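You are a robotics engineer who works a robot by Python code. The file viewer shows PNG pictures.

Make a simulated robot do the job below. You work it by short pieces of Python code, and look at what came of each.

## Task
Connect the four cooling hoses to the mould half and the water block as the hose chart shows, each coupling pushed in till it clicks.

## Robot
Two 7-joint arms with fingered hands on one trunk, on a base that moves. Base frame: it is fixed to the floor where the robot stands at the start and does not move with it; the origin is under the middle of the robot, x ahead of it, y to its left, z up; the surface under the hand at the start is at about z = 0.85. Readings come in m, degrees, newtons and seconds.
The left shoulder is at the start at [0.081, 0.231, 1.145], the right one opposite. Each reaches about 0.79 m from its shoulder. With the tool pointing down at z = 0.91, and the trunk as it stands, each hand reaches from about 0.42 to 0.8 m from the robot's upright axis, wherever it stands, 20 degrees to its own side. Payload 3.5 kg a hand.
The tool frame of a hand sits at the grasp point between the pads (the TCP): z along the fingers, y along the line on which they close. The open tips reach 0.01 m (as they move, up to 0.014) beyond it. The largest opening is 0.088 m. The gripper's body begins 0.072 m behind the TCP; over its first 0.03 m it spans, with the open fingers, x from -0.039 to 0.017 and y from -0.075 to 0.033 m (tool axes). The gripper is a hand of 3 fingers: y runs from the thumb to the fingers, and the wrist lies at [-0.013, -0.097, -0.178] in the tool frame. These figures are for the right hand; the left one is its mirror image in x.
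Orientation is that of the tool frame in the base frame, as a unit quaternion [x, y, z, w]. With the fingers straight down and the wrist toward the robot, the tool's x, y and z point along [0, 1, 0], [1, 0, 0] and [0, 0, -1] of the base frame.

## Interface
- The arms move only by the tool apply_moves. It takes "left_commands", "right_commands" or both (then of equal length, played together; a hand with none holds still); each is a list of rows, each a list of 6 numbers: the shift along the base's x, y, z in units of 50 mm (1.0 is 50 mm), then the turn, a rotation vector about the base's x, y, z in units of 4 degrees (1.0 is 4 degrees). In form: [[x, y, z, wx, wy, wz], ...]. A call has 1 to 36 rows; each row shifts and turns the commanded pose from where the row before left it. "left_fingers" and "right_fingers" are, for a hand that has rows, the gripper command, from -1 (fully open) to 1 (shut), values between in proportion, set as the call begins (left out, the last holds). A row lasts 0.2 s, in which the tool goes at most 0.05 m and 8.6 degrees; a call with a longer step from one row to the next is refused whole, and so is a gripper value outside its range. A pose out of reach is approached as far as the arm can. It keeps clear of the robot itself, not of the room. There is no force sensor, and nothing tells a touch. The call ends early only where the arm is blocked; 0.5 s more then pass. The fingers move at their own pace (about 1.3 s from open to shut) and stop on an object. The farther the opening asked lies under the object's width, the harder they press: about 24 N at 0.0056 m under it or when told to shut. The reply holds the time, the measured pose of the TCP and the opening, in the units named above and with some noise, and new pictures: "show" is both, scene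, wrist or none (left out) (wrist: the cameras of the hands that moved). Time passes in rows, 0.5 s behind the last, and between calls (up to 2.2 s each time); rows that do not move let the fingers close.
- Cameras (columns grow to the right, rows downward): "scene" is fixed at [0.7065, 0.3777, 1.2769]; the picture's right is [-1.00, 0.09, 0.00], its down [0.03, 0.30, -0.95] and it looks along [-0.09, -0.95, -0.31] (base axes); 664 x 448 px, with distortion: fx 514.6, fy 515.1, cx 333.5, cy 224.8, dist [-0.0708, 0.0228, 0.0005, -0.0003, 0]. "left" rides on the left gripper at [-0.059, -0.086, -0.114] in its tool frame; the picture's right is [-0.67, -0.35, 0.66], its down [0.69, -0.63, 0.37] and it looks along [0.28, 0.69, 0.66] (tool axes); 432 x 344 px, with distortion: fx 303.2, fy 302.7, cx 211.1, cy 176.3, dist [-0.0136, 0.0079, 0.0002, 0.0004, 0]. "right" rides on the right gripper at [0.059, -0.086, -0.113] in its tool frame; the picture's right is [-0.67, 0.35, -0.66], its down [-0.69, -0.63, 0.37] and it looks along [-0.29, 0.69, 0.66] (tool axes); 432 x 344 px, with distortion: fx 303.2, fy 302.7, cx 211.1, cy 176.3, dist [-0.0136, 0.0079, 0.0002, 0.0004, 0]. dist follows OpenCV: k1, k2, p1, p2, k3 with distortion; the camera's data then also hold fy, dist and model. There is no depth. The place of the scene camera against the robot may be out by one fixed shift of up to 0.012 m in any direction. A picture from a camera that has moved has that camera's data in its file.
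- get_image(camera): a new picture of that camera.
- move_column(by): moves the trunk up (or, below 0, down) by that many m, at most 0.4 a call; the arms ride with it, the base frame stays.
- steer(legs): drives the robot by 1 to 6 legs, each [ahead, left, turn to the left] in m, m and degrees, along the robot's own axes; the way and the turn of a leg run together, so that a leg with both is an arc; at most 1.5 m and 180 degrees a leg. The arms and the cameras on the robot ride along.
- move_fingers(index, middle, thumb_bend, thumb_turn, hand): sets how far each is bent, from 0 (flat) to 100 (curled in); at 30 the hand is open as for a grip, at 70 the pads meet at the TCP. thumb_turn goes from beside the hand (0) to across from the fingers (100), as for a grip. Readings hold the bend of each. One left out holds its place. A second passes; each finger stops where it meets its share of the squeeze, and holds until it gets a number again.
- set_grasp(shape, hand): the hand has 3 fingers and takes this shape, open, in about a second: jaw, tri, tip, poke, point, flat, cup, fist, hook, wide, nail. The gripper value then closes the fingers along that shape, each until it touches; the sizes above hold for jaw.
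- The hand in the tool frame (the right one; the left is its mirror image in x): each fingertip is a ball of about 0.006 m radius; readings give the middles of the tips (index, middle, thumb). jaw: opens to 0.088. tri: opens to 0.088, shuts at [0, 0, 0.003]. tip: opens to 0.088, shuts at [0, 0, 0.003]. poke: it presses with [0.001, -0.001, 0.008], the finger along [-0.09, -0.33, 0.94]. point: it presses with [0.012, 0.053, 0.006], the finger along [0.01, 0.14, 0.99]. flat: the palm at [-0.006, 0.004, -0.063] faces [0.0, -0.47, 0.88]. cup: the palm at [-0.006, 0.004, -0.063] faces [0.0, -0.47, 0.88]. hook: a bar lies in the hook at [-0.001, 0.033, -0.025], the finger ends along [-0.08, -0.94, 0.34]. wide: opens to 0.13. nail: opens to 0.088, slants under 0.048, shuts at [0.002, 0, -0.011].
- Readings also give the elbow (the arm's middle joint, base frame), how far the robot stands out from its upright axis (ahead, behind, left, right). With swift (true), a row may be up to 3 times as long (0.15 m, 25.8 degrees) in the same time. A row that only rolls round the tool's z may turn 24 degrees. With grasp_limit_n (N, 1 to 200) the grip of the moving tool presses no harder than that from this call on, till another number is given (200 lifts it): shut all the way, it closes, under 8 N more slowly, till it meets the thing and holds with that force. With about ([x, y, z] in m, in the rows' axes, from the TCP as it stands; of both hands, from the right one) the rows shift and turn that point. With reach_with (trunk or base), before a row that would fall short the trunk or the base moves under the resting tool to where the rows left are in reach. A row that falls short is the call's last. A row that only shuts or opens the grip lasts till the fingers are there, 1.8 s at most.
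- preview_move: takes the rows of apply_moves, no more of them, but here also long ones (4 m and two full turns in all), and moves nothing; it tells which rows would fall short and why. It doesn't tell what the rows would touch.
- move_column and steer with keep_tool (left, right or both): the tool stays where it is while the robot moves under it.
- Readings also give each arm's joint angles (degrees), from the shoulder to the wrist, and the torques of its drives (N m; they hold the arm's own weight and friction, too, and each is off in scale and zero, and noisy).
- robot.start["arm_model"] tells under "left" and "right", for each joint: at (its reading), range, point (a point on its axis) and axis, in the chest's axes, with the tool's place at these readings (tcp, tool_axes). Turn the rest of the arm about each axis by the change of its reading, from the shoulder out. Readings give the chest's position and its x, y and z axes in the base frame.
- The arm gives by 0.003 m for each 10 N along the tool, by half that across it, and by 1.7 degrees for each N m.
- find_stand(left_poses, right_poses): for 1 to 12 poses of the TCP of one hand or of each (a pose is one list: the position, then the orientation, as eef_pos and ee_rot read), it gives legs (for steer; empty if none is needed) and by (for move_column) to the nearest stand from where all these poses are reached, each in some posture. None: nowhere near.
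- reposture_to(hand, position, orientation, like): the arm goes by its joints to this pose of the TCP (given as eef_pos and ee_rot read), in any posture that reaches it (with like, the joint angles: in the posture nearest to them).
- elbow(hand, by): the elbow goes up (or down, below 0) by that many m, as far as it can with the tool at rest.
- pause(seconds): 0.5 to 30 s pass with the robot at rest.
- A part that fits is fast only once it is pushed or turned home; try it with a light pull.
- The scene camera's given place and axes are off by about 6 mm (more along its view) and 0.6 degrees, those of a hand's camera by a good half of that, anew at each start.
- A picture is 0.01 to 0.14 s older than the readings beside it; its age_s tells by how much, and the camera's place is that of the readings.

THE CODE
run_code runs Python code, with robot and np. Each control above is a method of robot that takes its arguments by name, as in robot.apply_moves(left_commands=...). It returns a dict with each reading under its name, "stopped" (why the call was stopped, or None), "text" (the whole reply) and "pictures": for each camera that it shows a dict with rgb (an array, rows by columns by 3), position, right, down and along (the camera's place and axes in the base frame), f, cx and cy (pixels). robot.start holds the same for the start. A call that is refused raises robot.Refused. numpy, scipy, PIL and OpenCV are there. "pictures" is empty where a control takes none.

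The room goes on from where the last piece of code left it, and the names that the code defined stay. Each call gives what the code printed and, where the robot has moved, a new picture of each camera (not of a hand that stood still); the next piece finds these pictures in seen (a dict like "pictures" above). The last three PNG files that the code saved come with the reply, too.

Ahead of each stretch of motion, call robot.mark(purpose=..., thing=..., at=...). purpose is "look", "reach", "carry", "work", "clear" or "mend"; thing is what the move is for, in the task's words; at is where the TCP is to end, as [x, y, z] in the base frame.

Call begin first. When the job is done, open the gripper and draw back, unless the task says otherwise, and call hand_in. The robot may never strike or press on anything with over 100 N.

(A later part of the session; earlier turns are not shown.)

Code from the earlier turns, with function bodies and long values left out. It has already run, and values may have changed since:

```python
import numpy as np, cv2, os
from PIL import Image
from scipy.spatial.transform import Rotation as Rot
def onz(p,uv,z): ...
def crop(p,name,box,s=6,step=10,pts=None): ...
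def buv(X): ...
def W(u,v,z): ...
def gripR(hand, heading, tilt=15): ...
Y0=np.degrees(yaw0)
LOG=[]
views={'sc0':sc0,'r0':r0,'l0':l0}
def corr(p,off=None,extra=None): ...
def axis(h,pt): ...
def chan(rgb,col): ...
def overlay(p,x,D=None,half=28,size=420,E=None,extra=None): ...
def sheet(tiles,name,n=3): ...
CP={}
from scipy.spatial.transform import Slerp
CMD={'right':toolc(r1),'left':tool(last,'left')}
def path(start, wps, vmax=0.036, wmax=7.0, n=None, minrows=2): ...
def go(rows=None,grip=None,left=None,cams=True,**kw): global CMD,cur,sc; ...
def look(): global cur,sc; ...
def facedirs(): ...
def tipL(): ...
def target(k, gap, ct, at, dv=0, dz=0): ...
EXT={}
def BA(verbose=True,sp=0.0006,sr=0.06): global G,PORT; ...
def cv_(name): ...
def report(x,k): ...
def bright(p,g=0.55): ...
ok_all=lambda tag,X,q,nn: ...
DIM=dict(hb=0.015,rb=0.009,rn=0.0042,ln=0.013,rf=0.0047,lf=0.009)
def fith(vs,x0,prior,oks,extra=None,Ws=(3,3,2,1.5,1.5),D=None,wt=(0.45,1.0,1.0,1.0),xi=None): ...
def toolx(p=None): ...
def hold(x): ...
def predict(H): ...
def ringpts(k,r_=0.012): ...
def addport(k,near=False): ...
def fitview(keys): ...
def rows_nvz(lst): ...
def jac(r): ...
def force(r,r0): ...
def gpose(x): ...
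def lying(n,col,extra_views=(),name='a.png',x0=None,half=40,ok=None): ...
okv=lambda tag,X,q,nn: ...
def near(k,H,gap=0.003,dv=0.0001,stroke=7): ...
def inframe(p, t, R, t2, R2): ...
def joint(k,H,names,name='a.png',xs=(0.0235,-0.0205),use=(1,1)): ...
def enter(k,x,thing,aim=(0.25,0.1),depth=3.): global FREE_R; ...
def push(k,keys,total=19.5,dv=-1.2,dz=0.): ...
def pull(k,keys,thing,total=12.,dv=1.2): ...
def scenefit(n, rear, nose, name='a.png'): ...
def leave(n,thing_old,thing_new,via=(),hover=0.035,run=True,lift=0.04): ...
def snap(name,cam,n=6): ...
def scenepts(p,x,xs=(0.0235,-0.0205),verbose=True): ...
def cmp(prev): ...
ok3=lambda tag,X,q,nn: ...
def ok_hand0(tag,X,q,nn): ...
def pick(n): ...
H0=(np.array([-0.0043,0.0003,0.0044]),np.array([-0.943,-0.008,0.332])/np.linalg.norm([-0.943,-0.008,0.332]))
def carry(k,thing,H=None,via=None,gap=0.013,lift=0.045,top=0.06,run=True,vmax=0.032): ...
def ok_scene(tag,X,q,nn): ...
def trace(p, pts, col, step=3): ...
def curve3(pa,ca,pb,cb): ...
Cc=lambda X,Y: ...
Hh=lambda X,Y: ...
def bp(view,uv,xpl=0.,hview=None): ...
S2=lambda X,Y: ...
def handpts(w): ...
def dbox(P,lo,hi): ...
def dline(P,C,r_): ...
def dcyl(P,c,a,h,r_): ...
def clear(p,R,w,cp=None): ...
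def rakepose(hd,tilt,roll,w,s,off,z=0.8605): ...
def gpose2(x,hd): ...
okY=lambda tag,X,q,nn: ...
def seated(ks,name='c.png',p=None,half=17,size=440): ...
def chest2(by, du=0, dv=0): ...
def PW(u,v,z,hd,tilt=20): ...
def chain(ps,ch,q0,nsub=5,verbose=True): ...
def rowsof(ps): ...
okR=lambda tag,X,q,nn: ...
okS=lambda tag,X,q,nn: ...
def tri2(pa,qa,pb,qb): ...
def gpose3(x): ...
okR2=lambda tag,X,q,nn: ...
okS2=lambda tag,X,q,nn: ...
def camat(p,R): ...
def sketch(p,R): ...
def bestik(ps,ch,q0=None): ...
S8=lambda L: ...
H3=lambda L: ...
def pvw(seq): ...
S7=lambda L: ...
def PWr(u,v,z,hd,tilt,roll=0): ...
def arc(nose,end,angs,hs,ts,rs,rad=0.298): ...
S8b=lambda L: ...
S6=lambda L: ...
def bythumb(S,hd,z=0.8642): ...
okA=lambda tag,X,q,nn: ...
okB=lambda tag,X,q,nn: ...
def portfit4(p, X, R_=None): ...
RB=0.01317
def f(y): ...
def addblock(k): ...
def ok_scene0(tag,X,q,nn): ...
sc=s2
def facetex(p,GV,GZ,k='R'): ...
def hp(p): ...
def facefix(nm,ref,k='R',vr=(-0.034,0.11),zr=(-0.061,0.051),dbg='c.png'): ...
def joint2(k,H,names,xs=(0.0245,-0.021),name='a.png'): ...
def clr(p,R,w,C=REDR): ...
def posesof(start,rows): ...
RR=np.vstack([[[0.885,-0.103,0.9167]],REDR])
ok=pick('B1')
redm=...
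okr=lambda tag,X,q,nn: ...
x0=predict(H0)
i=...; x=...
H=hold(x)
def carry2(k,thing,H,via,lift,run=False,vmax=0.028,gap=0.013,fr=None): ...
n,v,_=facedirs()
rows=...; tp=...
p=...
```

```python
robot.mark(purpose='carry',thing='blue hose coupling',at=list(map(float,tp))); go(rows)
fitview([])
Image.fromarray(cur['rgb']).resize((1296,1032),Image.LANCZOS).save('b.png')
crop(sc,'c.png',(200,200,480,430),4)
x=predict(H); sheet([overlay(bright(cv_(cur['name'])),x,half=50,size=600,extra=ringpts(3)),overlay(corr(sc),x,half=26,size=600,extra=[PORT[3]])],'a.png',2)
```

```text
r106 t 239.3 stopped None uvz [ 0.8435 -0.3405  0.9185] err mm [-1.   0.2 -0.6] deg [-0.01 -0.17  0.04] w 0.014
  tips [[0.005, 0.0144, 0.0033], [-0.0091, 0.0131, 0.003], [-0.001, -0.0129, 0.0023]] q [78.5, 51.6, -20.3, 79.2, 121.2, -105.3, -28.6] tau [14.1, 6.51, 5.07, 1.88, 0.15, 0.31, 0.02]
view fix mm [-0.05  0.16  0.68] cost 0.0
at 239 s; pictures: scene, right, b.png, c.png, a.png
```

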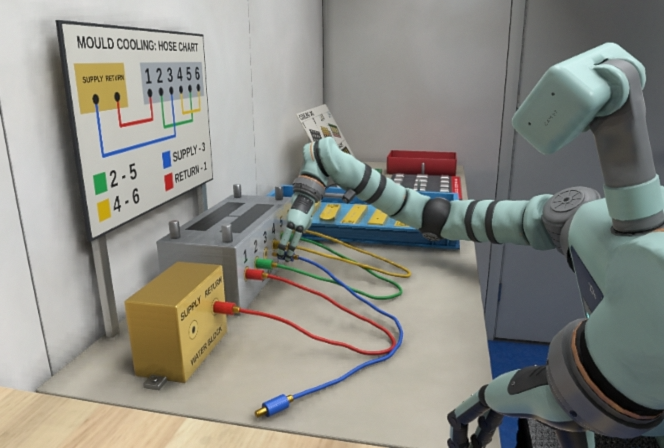

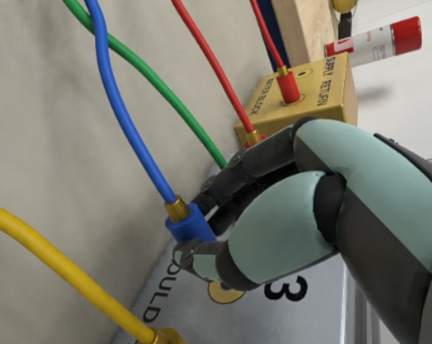

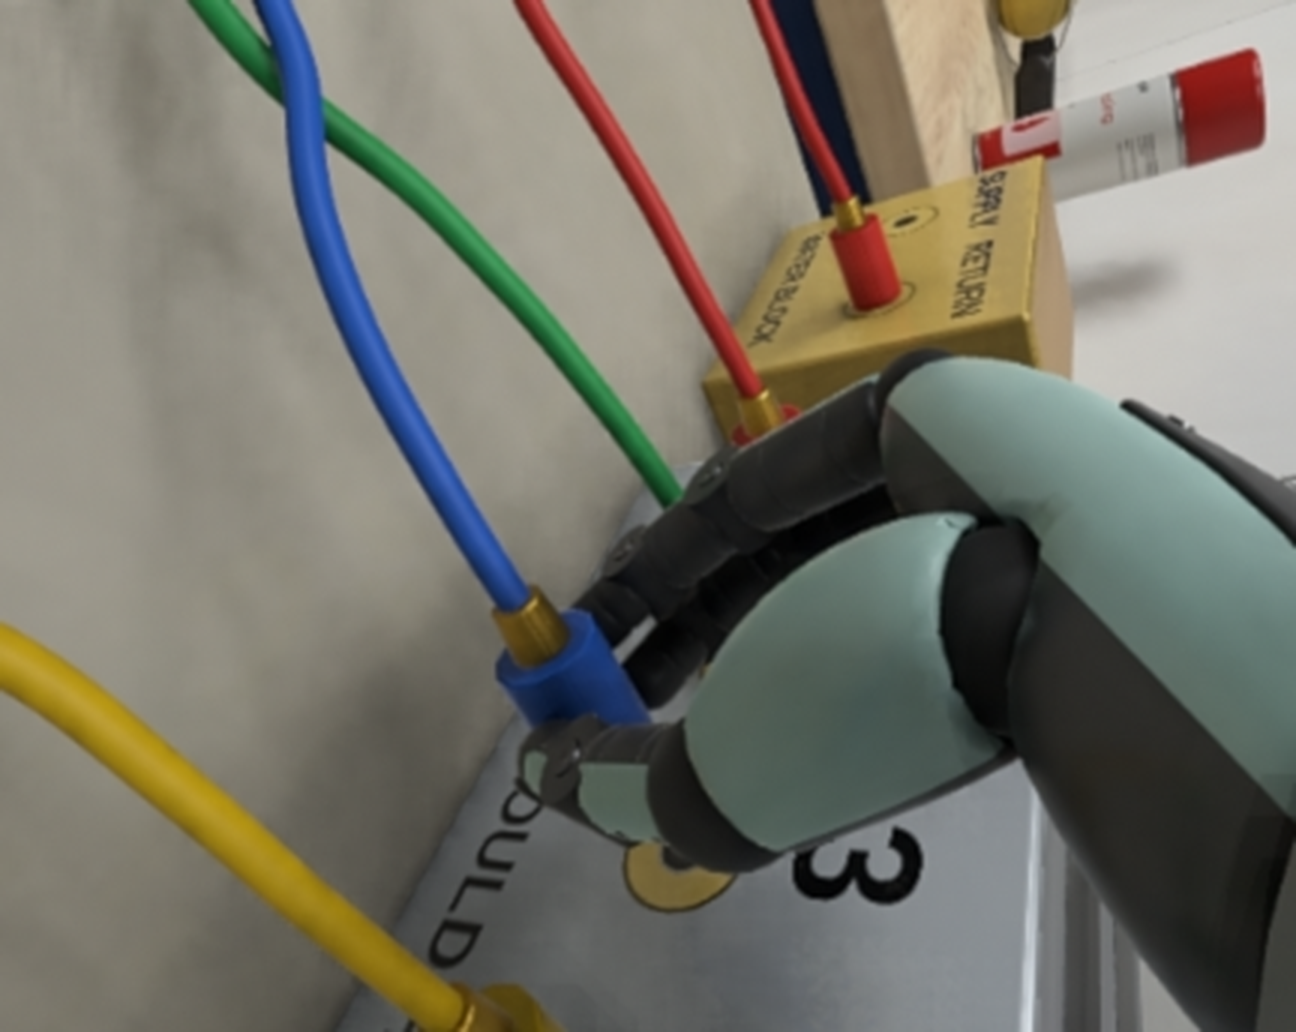

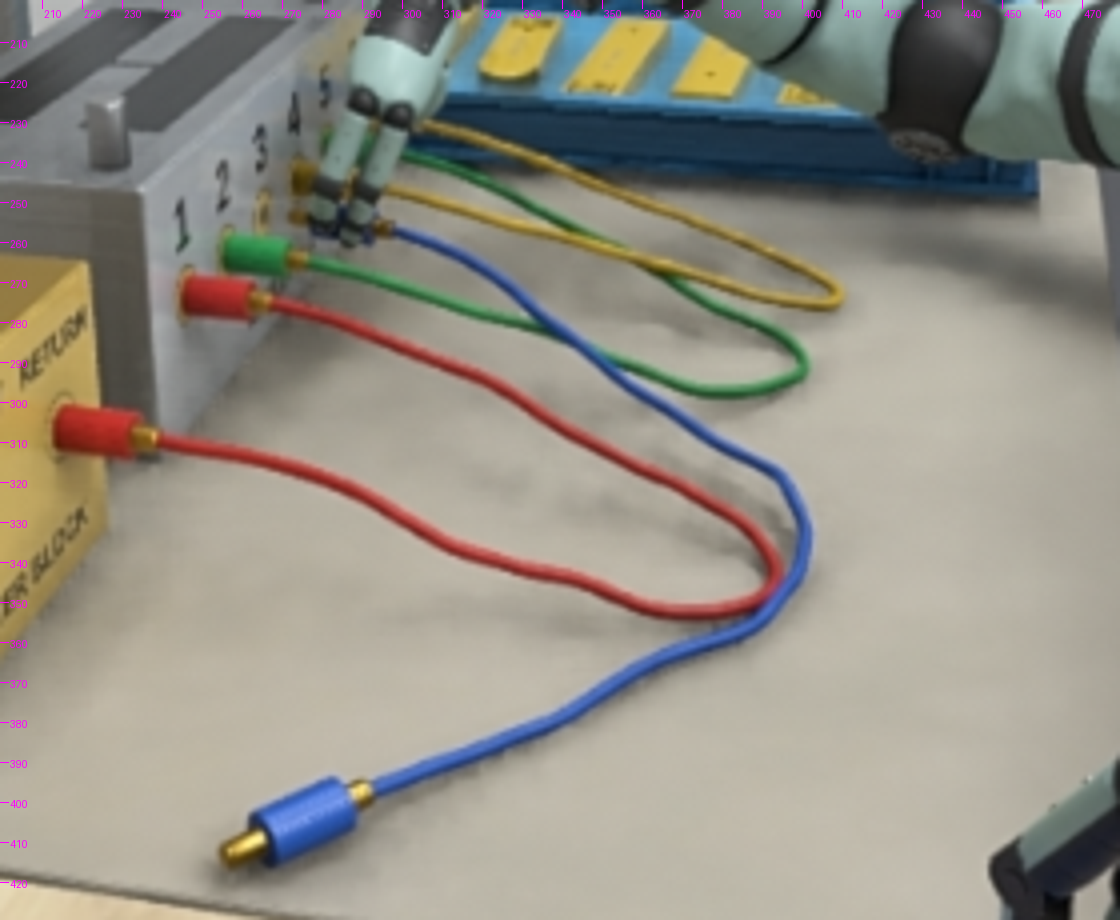

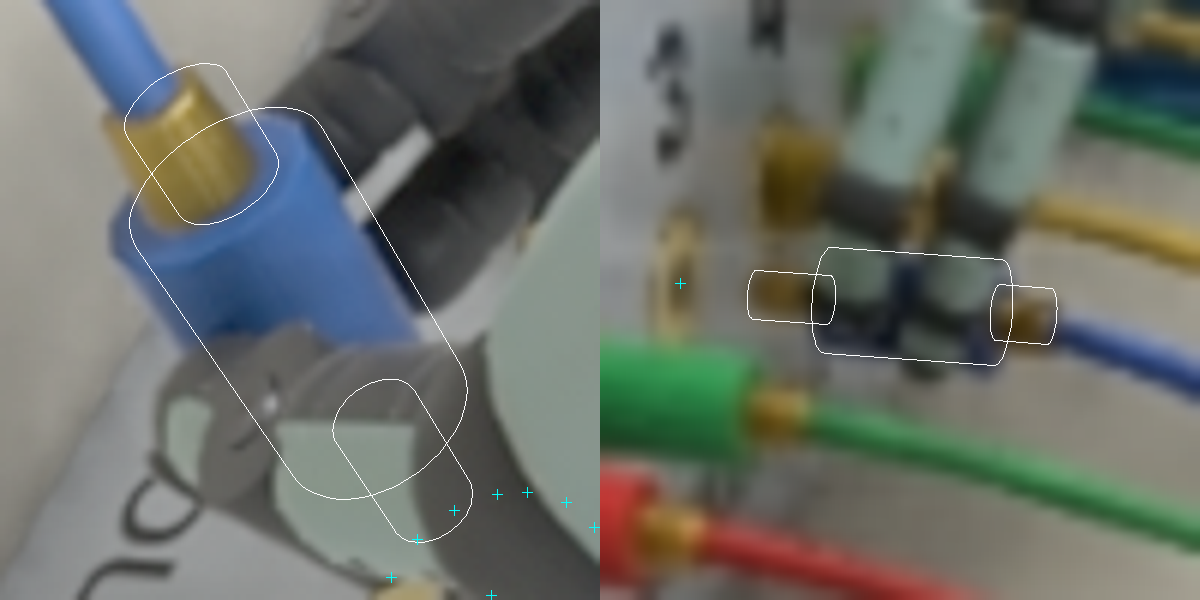

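```python
addport(3,True); fitview([3])
for it in range(3):
    x=joint(3,H,[cur['name']],xs=(0.0245,-0.0205)); H=hold(x)
scenepts(cv_(sc['name']),x,(0.0245,-0.0205))
p=cv_(cur['name']); sheet([overlay(bright(p),x,half=80,size=900,extra=ringpts(3))],'b.png',1)
```

```text
port 3 [228.0241 282.7764] [-0.17 -0.13] 47 0.023
view fix mm [0.16 0.11 0.68] cost 0.1
[131, 14] [0.18, 0.13] [0.1 0.3]
tip rel port: gap 13.2 left -0.75 up -0.92 mm; yaw -1.6 pitch 2.8
  fingers (along,left,up) mm [[-8.1, 13.3, -0.4], [5.3, 12.3, 4.2], [-1.9, -13.9, 2.4]] radial [13.3 13.  14.1]
  hold (array([-0.002 ,  0.0004,  0.0049]), array([-0.9523, -0.0277,  0.3041]))
[131, 14] [0.18, 0.13] [0.1 0.2]
tip rel port: gap 13.2 left -0.80 up -0.89 mm; yaw -1.6 pitch 2.8
  fingers (along,left,up) mm [[-8.1, 13.3, -0.4], [5.3, 12.4, 4.2], [-1.9, -13.8, 2.4]] radial [13.3 13.1 14. ]
  hold (array([-0.0021,  0.0004,  0.0049]), array([-0.9524, -0.0289,  0.3034]))
[131, 14] [0.18, 0.13] [0.1 0.2]
tip rel port: gap 13.2 left -0.80 up -0.89 mm; yaw -1.6 pitch 2.8
  fingers (along,left,up) mm [[-8.1, 13.3, -0.4], [5.3, 12.4, 4.2], [-1.9, -13.8, 2.4]] radial [13.3 13.1 14. ]
  hold (array([-0.0021,  0.0004,  0.0049]), array([-0.9524, -0.0289,  0.3035]))
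   scene pt b 0.0245 [273.67 254.  ] off 0.01 width px 3.44
   scene pt b -0.0205 [295.51 256.89] off 0.03 width px 4.3
at 239 s; pictures: a.png, b.png
```

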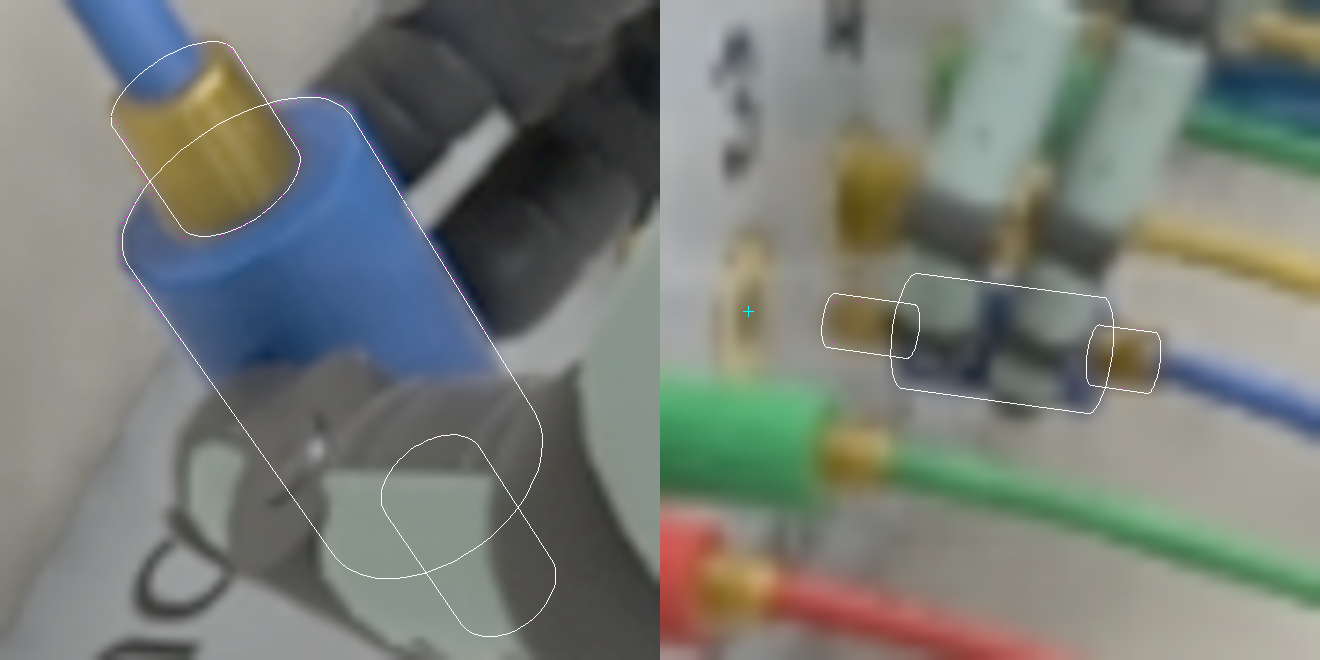

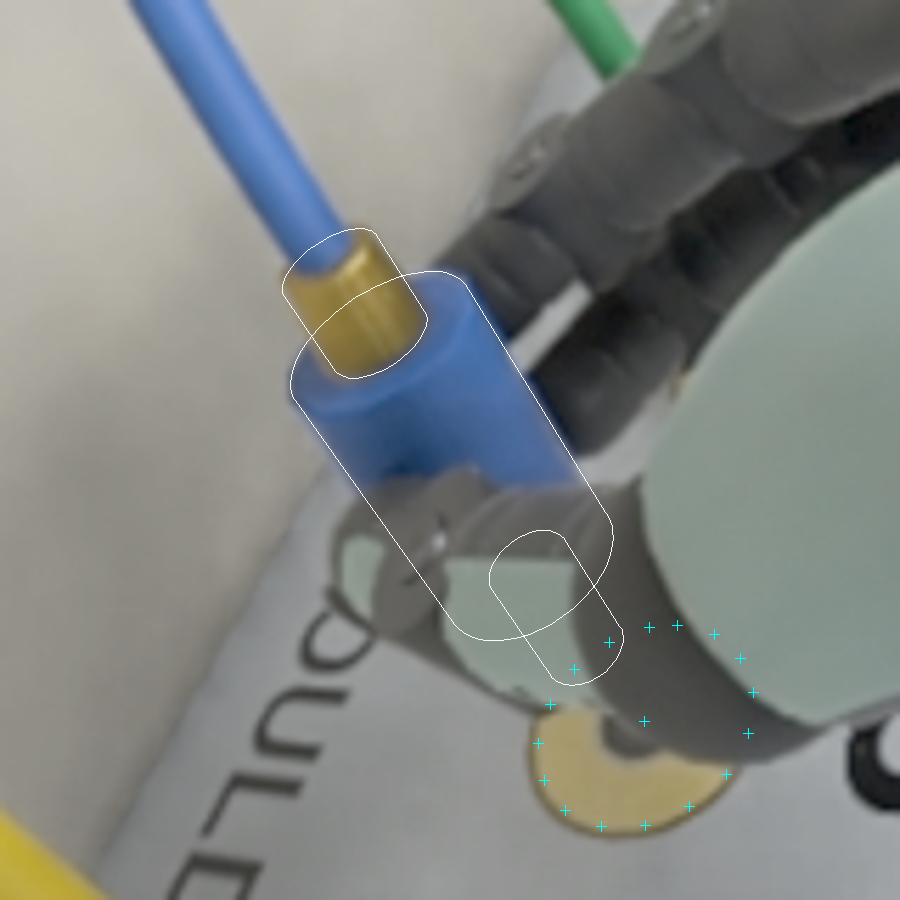

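```python
prev=cur['name']; near(3,H,gap=0.003,stroke=6)
try:
    addport(3,True); fitview([3])
except Exception as e:
    print('no ring',e); fitview([])
for it in range(3):
    x=joint(3,H,[cur['name']],xs=(0.0235,-0.0205)); H=hold(x)
scenepts(cv_(sc['name']),x,(0.0235,-0.0205))
p=cv_(cur['name']); sheet([overlay(bright(p),x,half=80,size=900,extra=ringpts(3))],'b.png',1)
```

```text
moving right 58
  moving right 37
  moving right 79
  moving right 44
r107 t 240.4 stopped None uvz [ 0.8551 -0.3399  0.9208] err mm [0.8 0.2 0. ] deg [ 0.14 -0.06  0.15] w 0.012
  tips [[0.0061, 0.0147, 0.0039], [-0.0091, 0.0131, 0.003], [-0.0003, -0.0137, 0.003]] q [82.5, 49.8, -22.1, 71.5, 124.7, -109.1, -30.3] tau [15.3, 5.7, 4.51, 1.78, 0.14, 0.33, 0.04]
port 3 [218.8348 274.5567] [-0.92  0.41] 34 0.028
view fix mm [-0.11 -0.69 -0.14] cost 1.5
[124, 13] [0.28, 0.42] [-0.3  0.5]
tip rel port: gap 1.9 left -1.18 up 3.01 mm; yaw -3.5 pitch 8.6
  fingers (along,left,up) mm [[-9.9, 13.3, 1.2], [5.0, 13.0, 4.5], [-1.2, -14.5, 2.6]] radial [13.3 13.7 14.7]
  hold (array([-0.0029,  0.0002,  0.0065]), array([-0.9832, -0.0916,  0.1579]))
[123, 13] [0.28, 0.37] [-0.2  0.4]
tip rel port: gap 1.9 left -1.25 up 3.07 mm; yaw -3.7 pitch 8.7
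  fingers (along,left,up) mm [[-10.0, 13.3, 1.2], [5.0, 13.0, 4.5], [-1.2, -14.5, 2.6]] radial [13.3 13.8 14.7]
  hold (array([-0.0029,  0.0002,  0.0066]), array([-0.9833, -0.0943,  0.1554]))
[123, 13] [0.28, 0.38] [-0.2  0.4]
tip rel port: gap 1.9 left -1.24 up 3.05 mm; yaw -3.7 pitch 8.7
  fingers (along,left,up) mm [[-10.0, 13.2, 1.2], [5.0, 13.0, 4.5], [-1.2, -14.5, 2.6]] radial [13.3 13.7 14.7]
  hold (array([-0.0029,  0.0002,  0.0066]), array([-0.9833, -0.0943,  0.1556]))
   scene pt b 0.0235 [268.64 251.91] off -0.04 width px 3.81
   scene pt b -0.0205 [289.49 257.19] off 0.05 width px 2.86
at 243 s; pictures: scene, right, a.png, b.png
```

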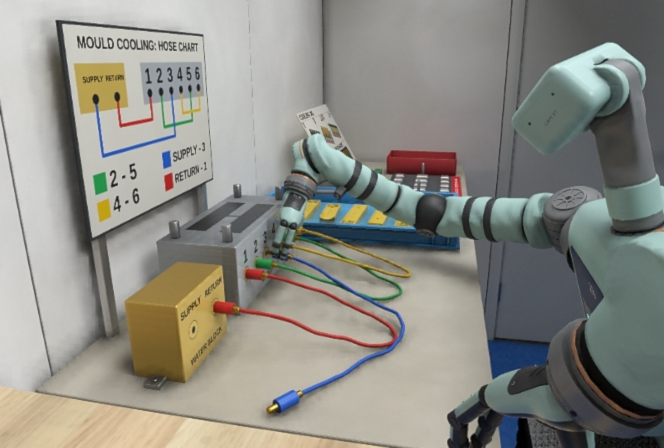

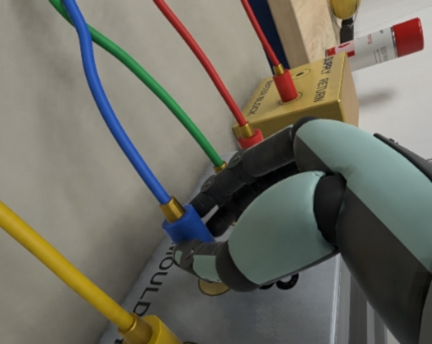

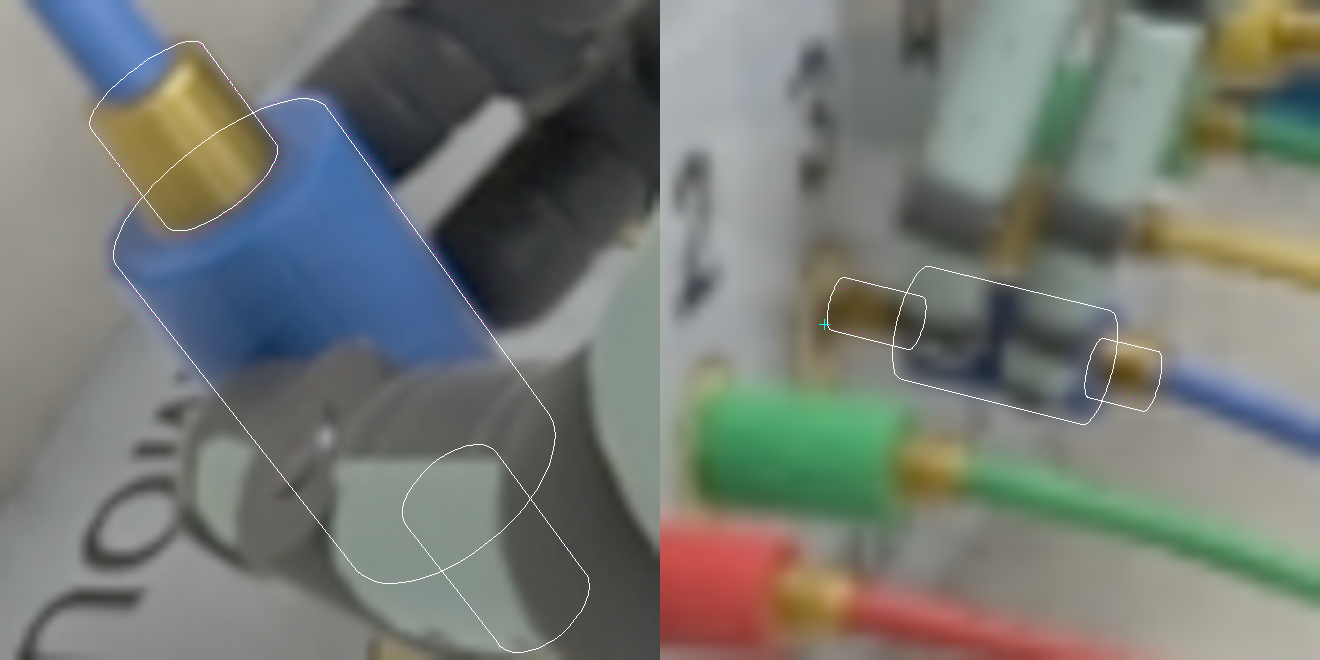

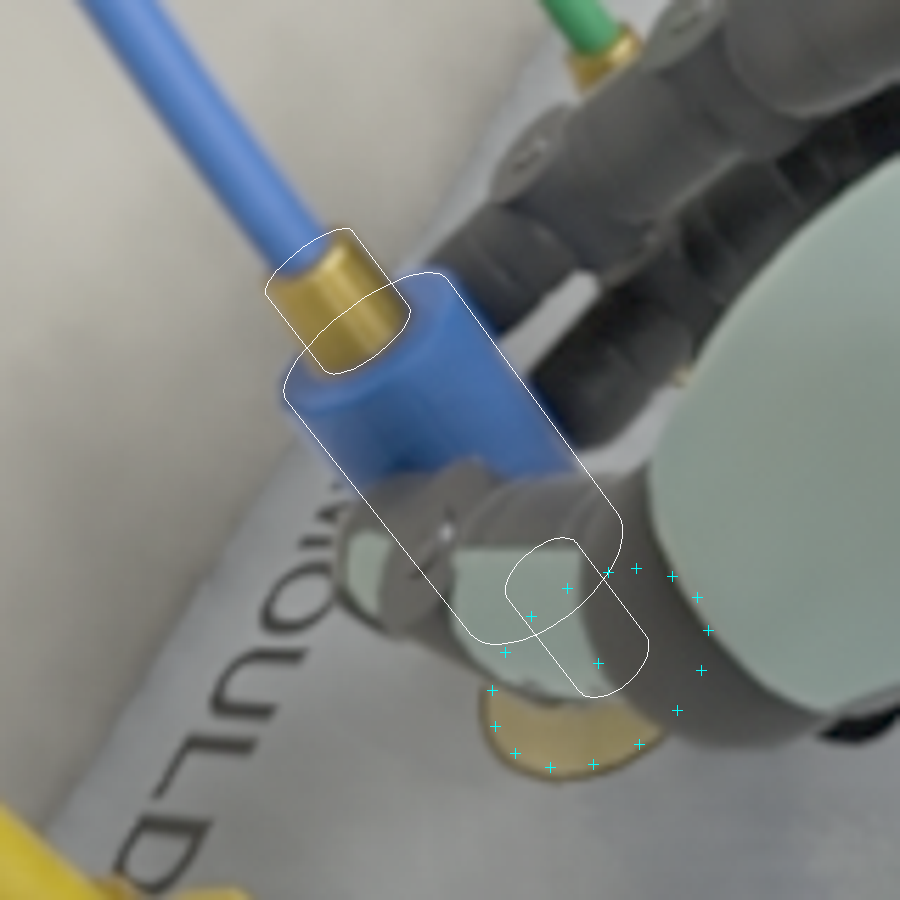

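```python
ps=[robot.get_image(camera='right') for i in range(4)]
print([ (p_.get('time_s'),p_.get('right_width')) for p_ in ps]); print(ps[-1]['text'][:1500])
ims=[p_['pictures']['right']['rgb'] for p_ in ps]
Image.fromarray(np.vstack([np.hstack([im[100:300,60:300] for im in ims[:2]]),np.hstack([im[100:300,60:300] for im in ims[2:]])])).resize((1200,1000),Image.LANCZOS).save('a.png')
g=[cv2.GaussianBlur(im.astype(np.float32),(0,0),1.5) for im in ims]; print([float(abs(a-g[0]*a.mean()/g[0].mean()).max()) for a in g])
```

```text
[(None, None), (None, None), (None, None), (None, None)]
taken
[1.52587890625e-05, 3.8465938568115234, 1.965240478515625, 2.6867809295654297]
at 244 s; pictures: a.png
```

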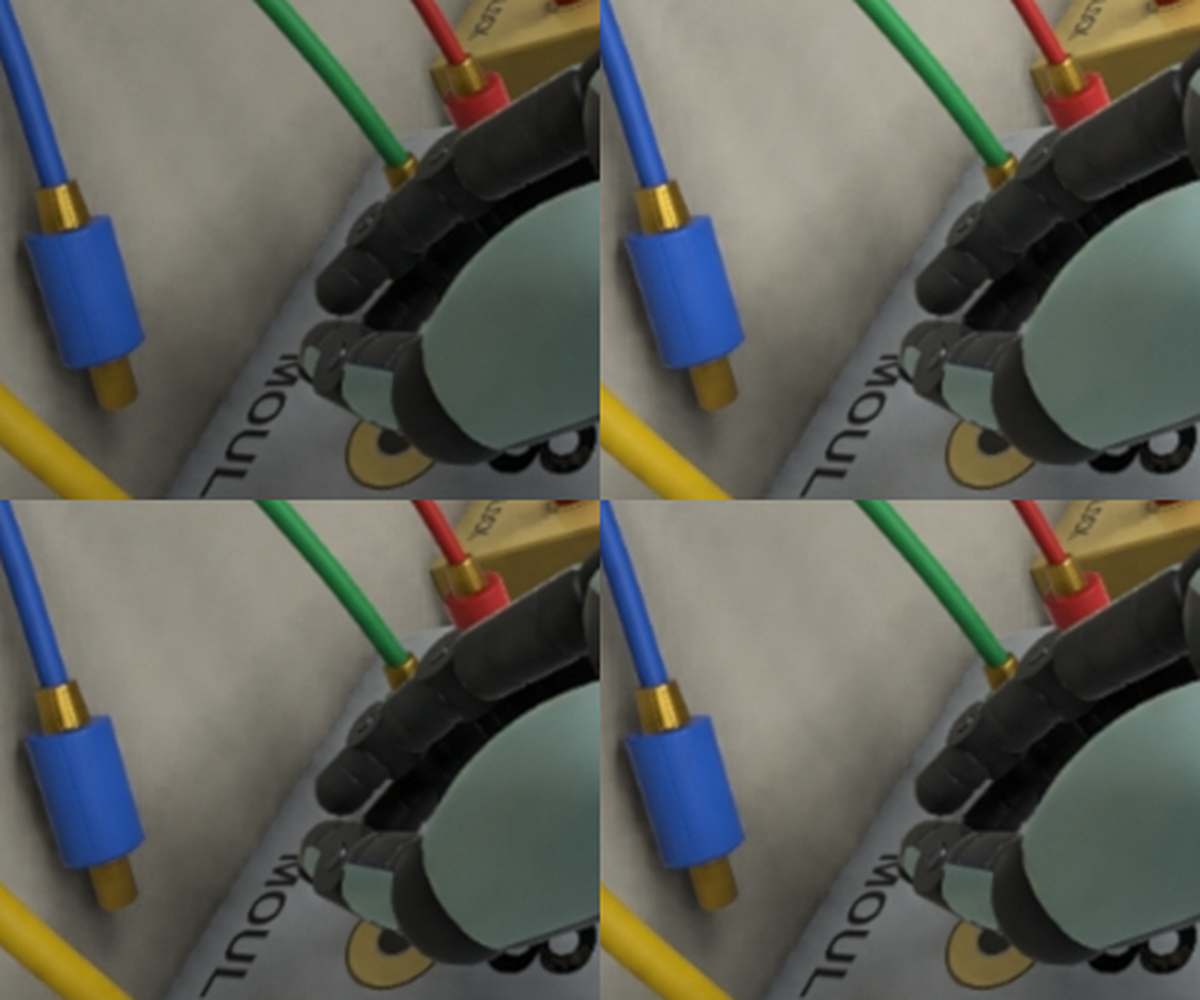

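```python
look(); 
try:
    addport(3,True); fitview([3])
except Exception as e: fitview([])
p=cv_(cur['name']); a=onz(p,(73,146),0.8608); b=onz(p,(81,172),0.8608)
a=onz(p,(60+68/2.5,100+232/2.5),0.8608); b=onz(p,(60+105/2.5,100+355/2.5),0.8608); d=(b-a)/np.linalg.norm(b-a)
CP['B1']=np.r_[(a+b)/2,np.arctan2(d[1],d[0]),0]; print(buv(CP['B1'][:3]),np.degrees(CP['B1'][3])-Y0)
x=lying('B1','blue',ok=ok_all,half=50); x=lying('B1','blue',ok=ok_all,half=50)
crop(sc,'c.png',(200,200,480,430),4)
Image.fromarray(cur['rgb']).resize((1296,1032),Image.LANCZOS).save('b.png')
for nm,vw in views.items():
    if nm.startswith('r') and 'r' in vw:
        r=vw['r']
        if 0.011<r['right_width']<0.022 and r['right_eef_pos'][2]<0.875:
            t,R=toolx(vw); print(nm,r['time_s'],buv(t),'tilt',round(np.degrees(np.arccos(-R[2,2])),1),r['right_width'],r['right_fingertips'])
print([ (j['range']) for j in robot.start['arm_model']['right']['joints']] if 'joints' in robot.start['arm_model']['right'] else robot.start['arm_model']['right'])
```

```text
r108 t 240.4 stopped None uvz [ 0.8552 -0.34    0.9208] err mm [0.9 0.1 0.1] deg [ 0.13 -0.05  0.19] w 0.012
  tips [[0.0061, 0.0147, 0.0039], [-0.0091, 0.0131, 0.003], [-0.0003, -0.0137, 0.003]] q [82.5, 49.8, -22.1, 71.5, 124.7, -109.1, -30.3] tau [15.3, 5.7, 4.51, 1.78, 0.14, 0.33, 0.04]
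port 3 [218.8485 274.3792] [-0.97  0.51] 53 0.041
view fix mm [-0.18 -0.73 -0.11] cost 1.4
[ 0.8344 -0.3439  0.8608] -24.976142471108314
B1 [ 0.8333 -0.3433  0.8607] heading -24.5 [238] [0.24] moved mm [-1.1  0.7 -0.1]
B1 [ 0.8333 -0.3433  0.8607] heading -24.5 [239] [0.24] moved mm [-0.  0.  0.]
r4 9.4 [ 0.5686 -0.5229  0.8627] tilt 19.8 0.016 [[0.0049, 0.011, 0.0027], [-0.0093, 0.011, 0.0026], [-0.0002, -0.0163, 0.0016]]
r25 48.5 [ 0.7343 -0.5351  0.8627] tilt 20.2 0.0116 [[0.0081, 0.0105, 0.0026], [-0.008, 0.0103, 0.0038], [0.0, -0.0138, 0.0018]]
r32 61.5 [ 0.8525 -0.4452  0.8635] tilt 20.0 0.0157 [[0.0046, 0.0128, 0.0032], [-0.0091, 0.013, 0.0023], [-0.0009, -0.0117, 0.0018]]
r40 76.2 [ 0.7817 -0.1877  0.8643] tilt 20.1 0.0152 [[0.0049, 0.013, 0.0016], [-0.0099, 0.0123, 0.0034], [-0.0002, -0.012, 0.0012]]
r50 99.2 [ 0.8095 -0.1614  0.8631] tilt 20.0 0.0176 [[0.0049, 0.0129, 0.0021], [-0.009, 0.0138, 0.0017], [-0.0003, -0.0122, 0.0005]]
r58 116.6 [ 0.7447 -0.4917  0.87  ] tilt 6.5 0.0134 [[0.0071, 0.0122, 0.0034], [-0.0098, 0.0126, 0.0022], [0.0002, -0.013, 0.0016]]
r60 119.4 [ 0.7443 -0.4923  0.8642] tilt 6.4 0.0149 [[0.0031, 0.0123, 0.0024], [-0.0113, 0.0121, 0.002], [0.0, -0.0131, 0.002]]
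r66 131.4 [ 0.5907 -0.3947  0.8621] tilt 1.9 0.0204 [[0.0049, 0.0166, 0.0025], [-0.0087, 0.0167, 0.0045], [-0.0001, -0.0183, 0.0026]]
r80 183.1 [ 0.7048 -0.1086  0.862 ] tilt 1.9 0.0176 [[0.0047, 0.016, 0.004], [-0.0103, 0.0151, 0.0036], [-0.0009, -0.016, 0.0028]]
r85 197.4 [ 0.7024 -0.109   0.8593] tilt 0.8 0.0198 [[0.0057, 0.0146, 0.0028], [-0.0086, 0.0151, 0.0036], [0.0003, -0.0159, 0.0023]]
r96 220.0 [ 0.8101 -0.1328  0.8628] tilt 19.7 0.0168 [[0.0042, 0.0135, 0.0024], [-0.0098, 0.0151, 0.0034], [0.0007, -0.0107, 0.0011]]
r105 234.7 [ 0.7926 -0.0575  0.8634] tilt 19.9 0.0146 [[0.0042, 0.0138, 0.0032], [-0.0091, 0.0131, 0.003], [0.0003, -0.0111, 0.0021]]
{'at': [53.36, 145.82, -40.16, 122.63, 144.28, -52.92, 21.81], 'range': [[-66.0, 170.0], [-23.0, 147.0], [-147.0, 147.0], [2.0, 144.0], [-164.0, 164.0], [-164.0, 164.0], [-172.0, 172.0]], 'point': [[0.0371, -0.1713, 0.0011], [0.053, -0.2363, 0.0089], [0.0076, -0.2937, 0.0619], [-0.0735, -0.4361, 0.1976], [0.0187, -0.4472, 0.2219], [0.212, -0.4284, 0.2292], [0.2523, -0.4285, 0.1917]], 'axis': [[-0.001, -0.9549, 0.2969], [-0.595, -0.2381, -0.7677], [-0.5025, -0.6353, 0.5865], [-0.0958, 0.7151, 0.6925], [0.9946, 0.0968, 0.0376], [0.5851, -0.8043, -0.1038], [0.732, -0.0015, -0.6813]], 'slides': [False, False, False, False, False, False, False], 'tcp': [0.3384, -0.416, 0.071], 'tool_axes': [[0.0002, 1.0, -0.0019], [0.9846, 0.0001, 0.1746], [0.1746, -0.0019, -0.9846]]}
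at 244 s; pictures: a.png, c.png, b.png
```

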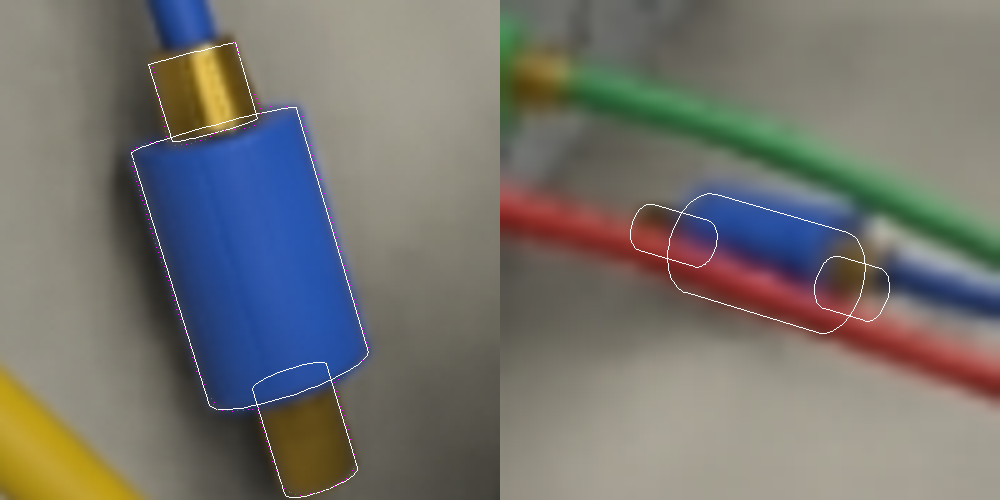

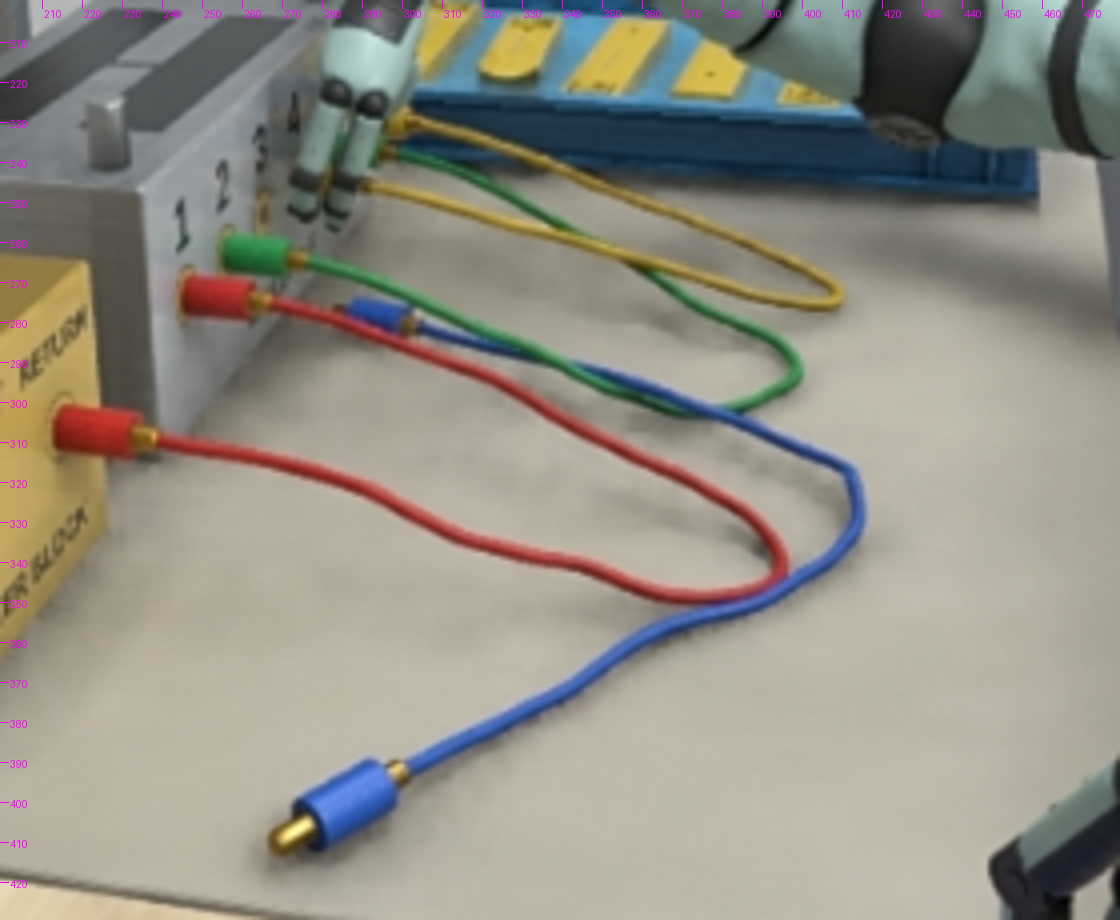

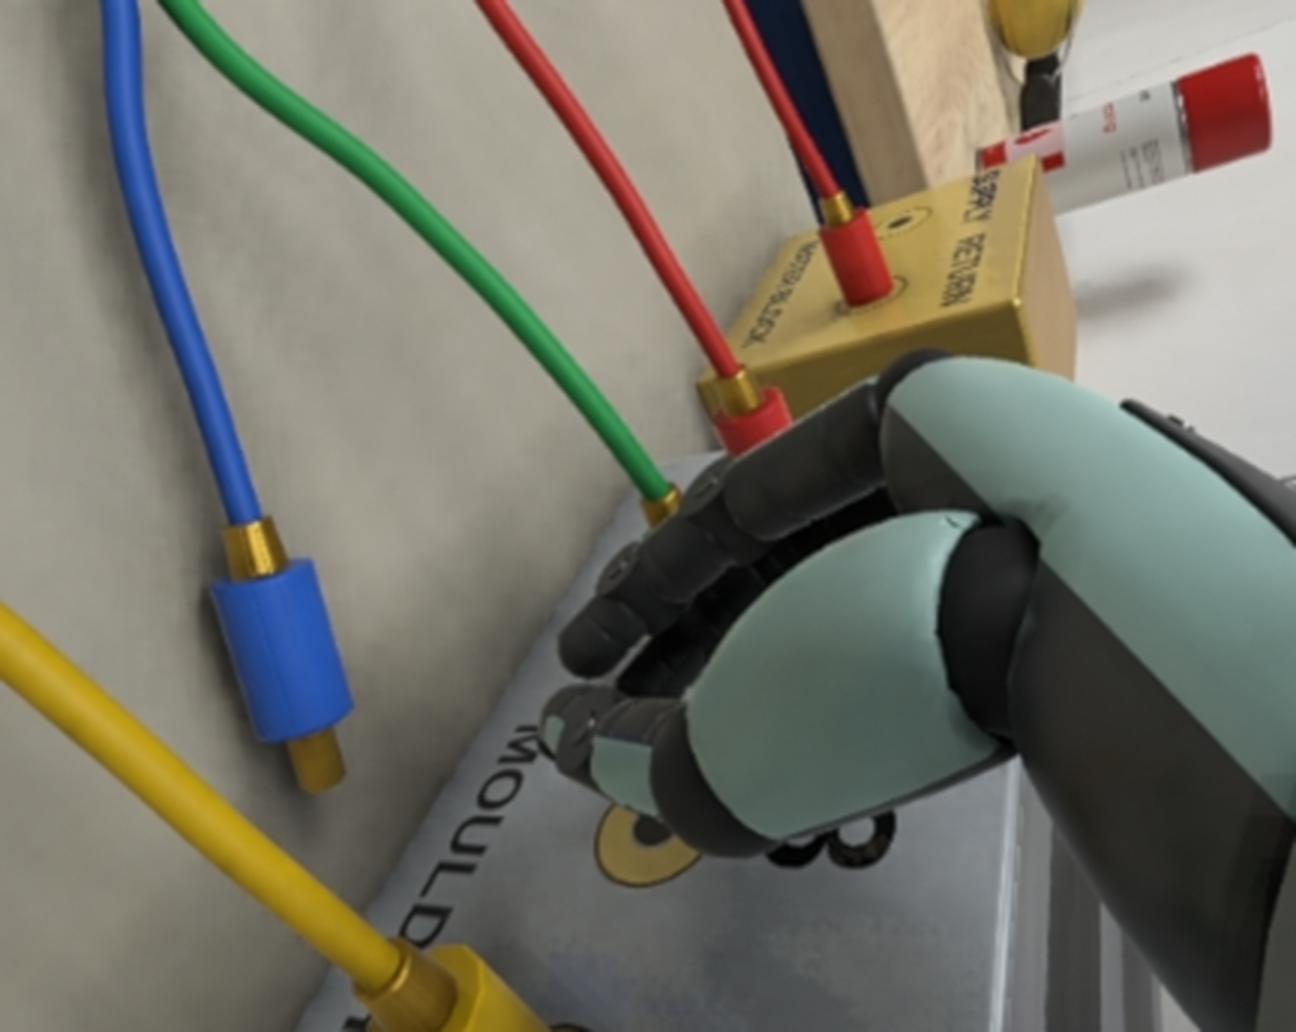

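```python
EXT3=EXT[cur['name']].copy(); fitview([])
p=cv_(cur['name']); s_=cv_(sc['name']); x0=CP['B1'].copy()
oksB=lambda tag,X,q,nn: tag!='rim' and ((tag=='body' and nn[1]<-0.5) or (tag=='fer' and nn[1]<-0.5))
for zs in (0.0004,0.003):
    x,i=fith([p,s_],x0,np.array([.006,.006,zs,.2,.03]),[lambda tag,X,q,nn:tag!='rim',oksB],Ws=(5,4,3,2,1.5),wt=(.5,.7)); print(buv(x[:3]),np.degrees(x[3])-Y0,np.degrees(x[4]),i['n'],i['med'])
sheet([overlay(p,x,half=50,size=500,E=i['E'][0]),overlay(s_,x,half=22,size=500,E=i['E'][1])],'a.png',2); xj=x
ca=trace(cur,np.array([(650,480),(560,360),(450,250),(350,155),(250,80),(185,15)])/3,'green',step=20)
cb=trace(sc,[(277,265),(292,270),(310,279),(330,287),(350,296),(370,302)],'green',step=1)
GC=curve3(p,ca,s_,cb); print(np.round(GC,4))
ca=trace(cur,np.array([(375,955),(250,835),(120,720),(15,635)])/3,'yellow',step=20)
cb=trace(sc,[(294,246),(315,252),(335,257),(350,261)],'yellow',step=1)
YC=curve3(p,ca,s_,cb); print(np.round(YC,4))
```

```text
view fix mm [-0.56 -0.1  -0.3 ] cost 0.0
[ 0.8331 -0.3445  0.8614] -22.67180897695624 -3.2592303020029183 [253, 21] [0.21, 0.34]
[ 0.8328 -0.3449  0.862 ] -22.609125379633273 -3.358903425649621 [256, 21] [0.23, 0.12]
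[[ 0.8462 -0.2867  0.9152  0.2237]
 [ 0.8332 -0.2869  0.9129  0.1445]
 [ 0.8214 -0.2865  0.91    0.2864]
 [ 0.8101 -0.286   0.9069  0.4623]
 [ 0.7994 -0.2851  0.9027  0.4325]
 [ 0.789  -0.285   0.8985  0.3652]
 [ 0.7789 -0.2846  0.8943  0.3512]
 [ 0.7691 -0.2848  0.8902  0.4865]
 [ 0.7598 -0.286   0.8859  0.2542]
 [ 0.7511 -0.2884  0.8825  0.3364]
 [ 0.7425 -0.2892  0.8785  0.3227]
 [ 0.7338 -0.2892  0.8759  0.3456]]
[[ 0.8468 -0.3922  0.9156  0.683 ]
 [ 0.8389 -0.392   0.9135  0.388 ]
 [ 0.8305 -0.3921  0.9128  0.2221]
 [ 0.8228 -0.3921  0.9118  0.1501]
 [ 0.8161 -0.3916  0.9097  0.426 ]
 [ 0.809  -0.3916  0.9088  0.2945]
 [ 0.8025 -0.3915  0.9075  0.2093]
 [ 0.7964 -0.3911  0.9057  0.0883]
 [ 0.7904 -0.3909  0.9043  0.1184]]
at 244 s; pictures: a.png
```

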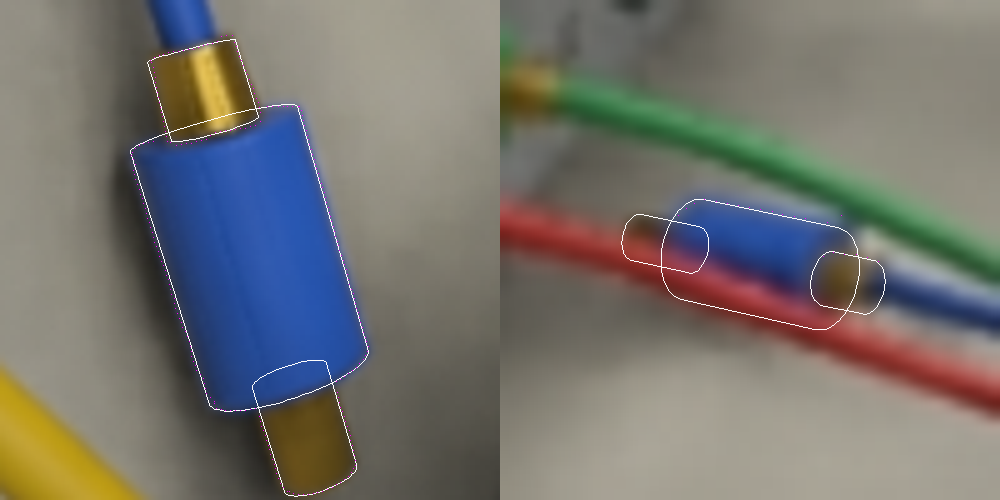

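```python
ex_=np.array([1,0,0.])
def clr3(p,R,w):
    nm,Hp=handpts(w); P=np.array([buv(q) for q in Hp[:,:3]@R.T+p]); r_=Hp[:,3]
    cp=lambda v_:np.minimum(dcyl(P,np.array([.874,v_,.9167]),ex_,.015,.009),dcyl(P,np.array([.8545,v_,.9167]),ex_,.0045,.0047))
    ob={'mould':dbox(P,(.889,-.535,.8),(1.04,-.197,.981)),'table':P[:,2]-.852,'c2':cp(-.288),'c4':cp(-.392),'c5':cp(-.444),'g':dline(P,GC[:,:3],.003),'y':dline(P,YC[:,:3],.003)}
    return ' | '.join('%s %.0f %s'%(k,(d-r_).min()*1e3,nm[(d-r_).argmin()][:3]) for k,d in ob.items())
xb=xj.copy(); xb[:3]=0.5*(xj[:3]+CP['B1'][:3]); xb[2]=0.8615; xb[3]=np.radians(-23+Y0); xb[4]=np.radians(-2.5); print(buv(xb[:3]))
TI=10.
a=axis(xb[3],0); gp=xb[:3]-0.0052*a; gp[2]=0.8613; gR=gripR('right',np.degrees(xb[3]),TI)
st=toolx(); mid=Slerp([0,1],Rot.from_matrix([st[1],gR]))
wps=[(W(0.834,-0.341,0.905),mid(0.6).as_matrix()),(gp+[0,0,0.02],gR),(gp,gR)]
rows=path(st,wps,vmax=0.02); print(len(rows),robot.preview_move(right_commands=rows)['text'].split('\n')[0])
for p_,R_ in posesof(st,rows): print(buv(p_),clr3(p_,R_,0.030))
Hn=(gR.T@(xb[:3]-gp),gR.T@axis(xb[3],xb[4])); print(Hn)
def target2(k,gap,H):
    n,v,yd=facedirs(); R0_=gripR('right',yd,12); a0=R0_@H[1]; w=np.cross(a0,n); R=Rot.from_rotvec(w/max(np.linalg.norm(w),1e-9)*np.arcsin(np.linalg.norm(w))).as_matrix()@R0_
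    return PORT[k]-n*(gap+tipL())-R@H[0],R
for gap,w in ((0.005,0.016),(-0.013,0.016),(-0.017,0.016),(-0.013,0.03)):
    tp,tR=target2(3,gap,Hn); print(gap,buv(tp),clr3(tp,tR,w))
tp,tR=target2(3,-0.02,Hn); print(robot.preview_move(right_commands=path(st,[(tp,tR)]))['text'][:300])
```

```text
[ 0.833  -0.3441  0.8615]
6 every row is in reach
[ 0.85   -0.3404  0.9194] mould 23 mid | table 57 ind | c2 12 mid | c4 15 thu | c5 61 thu | g 17 ind | y 18 thu
[ 0.84   -0.3405  0.913 ] mould 30 mid | table 51 ind | c2 12 mid | c4 19 thu | c5 64 thu | g 14 ind | y 16 thu
[ 0.8333 -0.3411  0.9035] mould 34 mid | table 42 ind | c2 11 mid | c4 26 thu | c5 68 thu | g 10 ind | y 13 thu
[ 0.8288 -0.3419  0.888 ] mould 33 mid | table 26 ind | c2 10 mid | c4 33 thu | c5 70 thu | g 6 ind | y 11 thu
[ 0.8282 -0.342   0.8695] mould 32 mid | table 8 ind | c2 15 mid | c4 36 thu | c5 66 fla | g 10 ind | y 9 thu
[ 0.8282 -0.342   0.8613] mould 32 mid | table -1 ind | c2 19 mid | c4 37 thu | c5 60 fla | g 12 ind | y 10 thu
(array([-0.0052, -0.    ,  0.0007]), array([-0.9763,  0.    ,  0.2164]))
0.005 [ 0.8506 -0.3397  0.9163] mould 23 mid | table 54 ind | c2 15 mid | c4 21 thu | c5 68 thu | g 21 ind | y 25 thu
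-0.013 [ 0.8686 -0.3398  0.9163] mould 5 mid | table 54 ind | c2 13 ind | c4 18 thu | c5 66 thu | g 23 ind | y 29 thu
-0.017 [ 0.8726 -0.3398  0.9163] mould 1 mid | table 54 ind | c2 13 ind | c4 18 thu | c5 66 thu | g 25 ind | y 31 thu
-0.013 [ 0.8686 -0.3398  0.9163] mould 5 mid | table 54 ind | c2 8 ind | c4 10 thu | c5 59 thu | g 18 ind | y 23 thu
every row is in reach
right fingertips at the last pose, as now bent (base frame): [[0.734, -0.575, 0.914], [0.747, -0.578, 0.917], [0.733, -0.593, 0.916]]
at 244 s; pictures: scene, right
```

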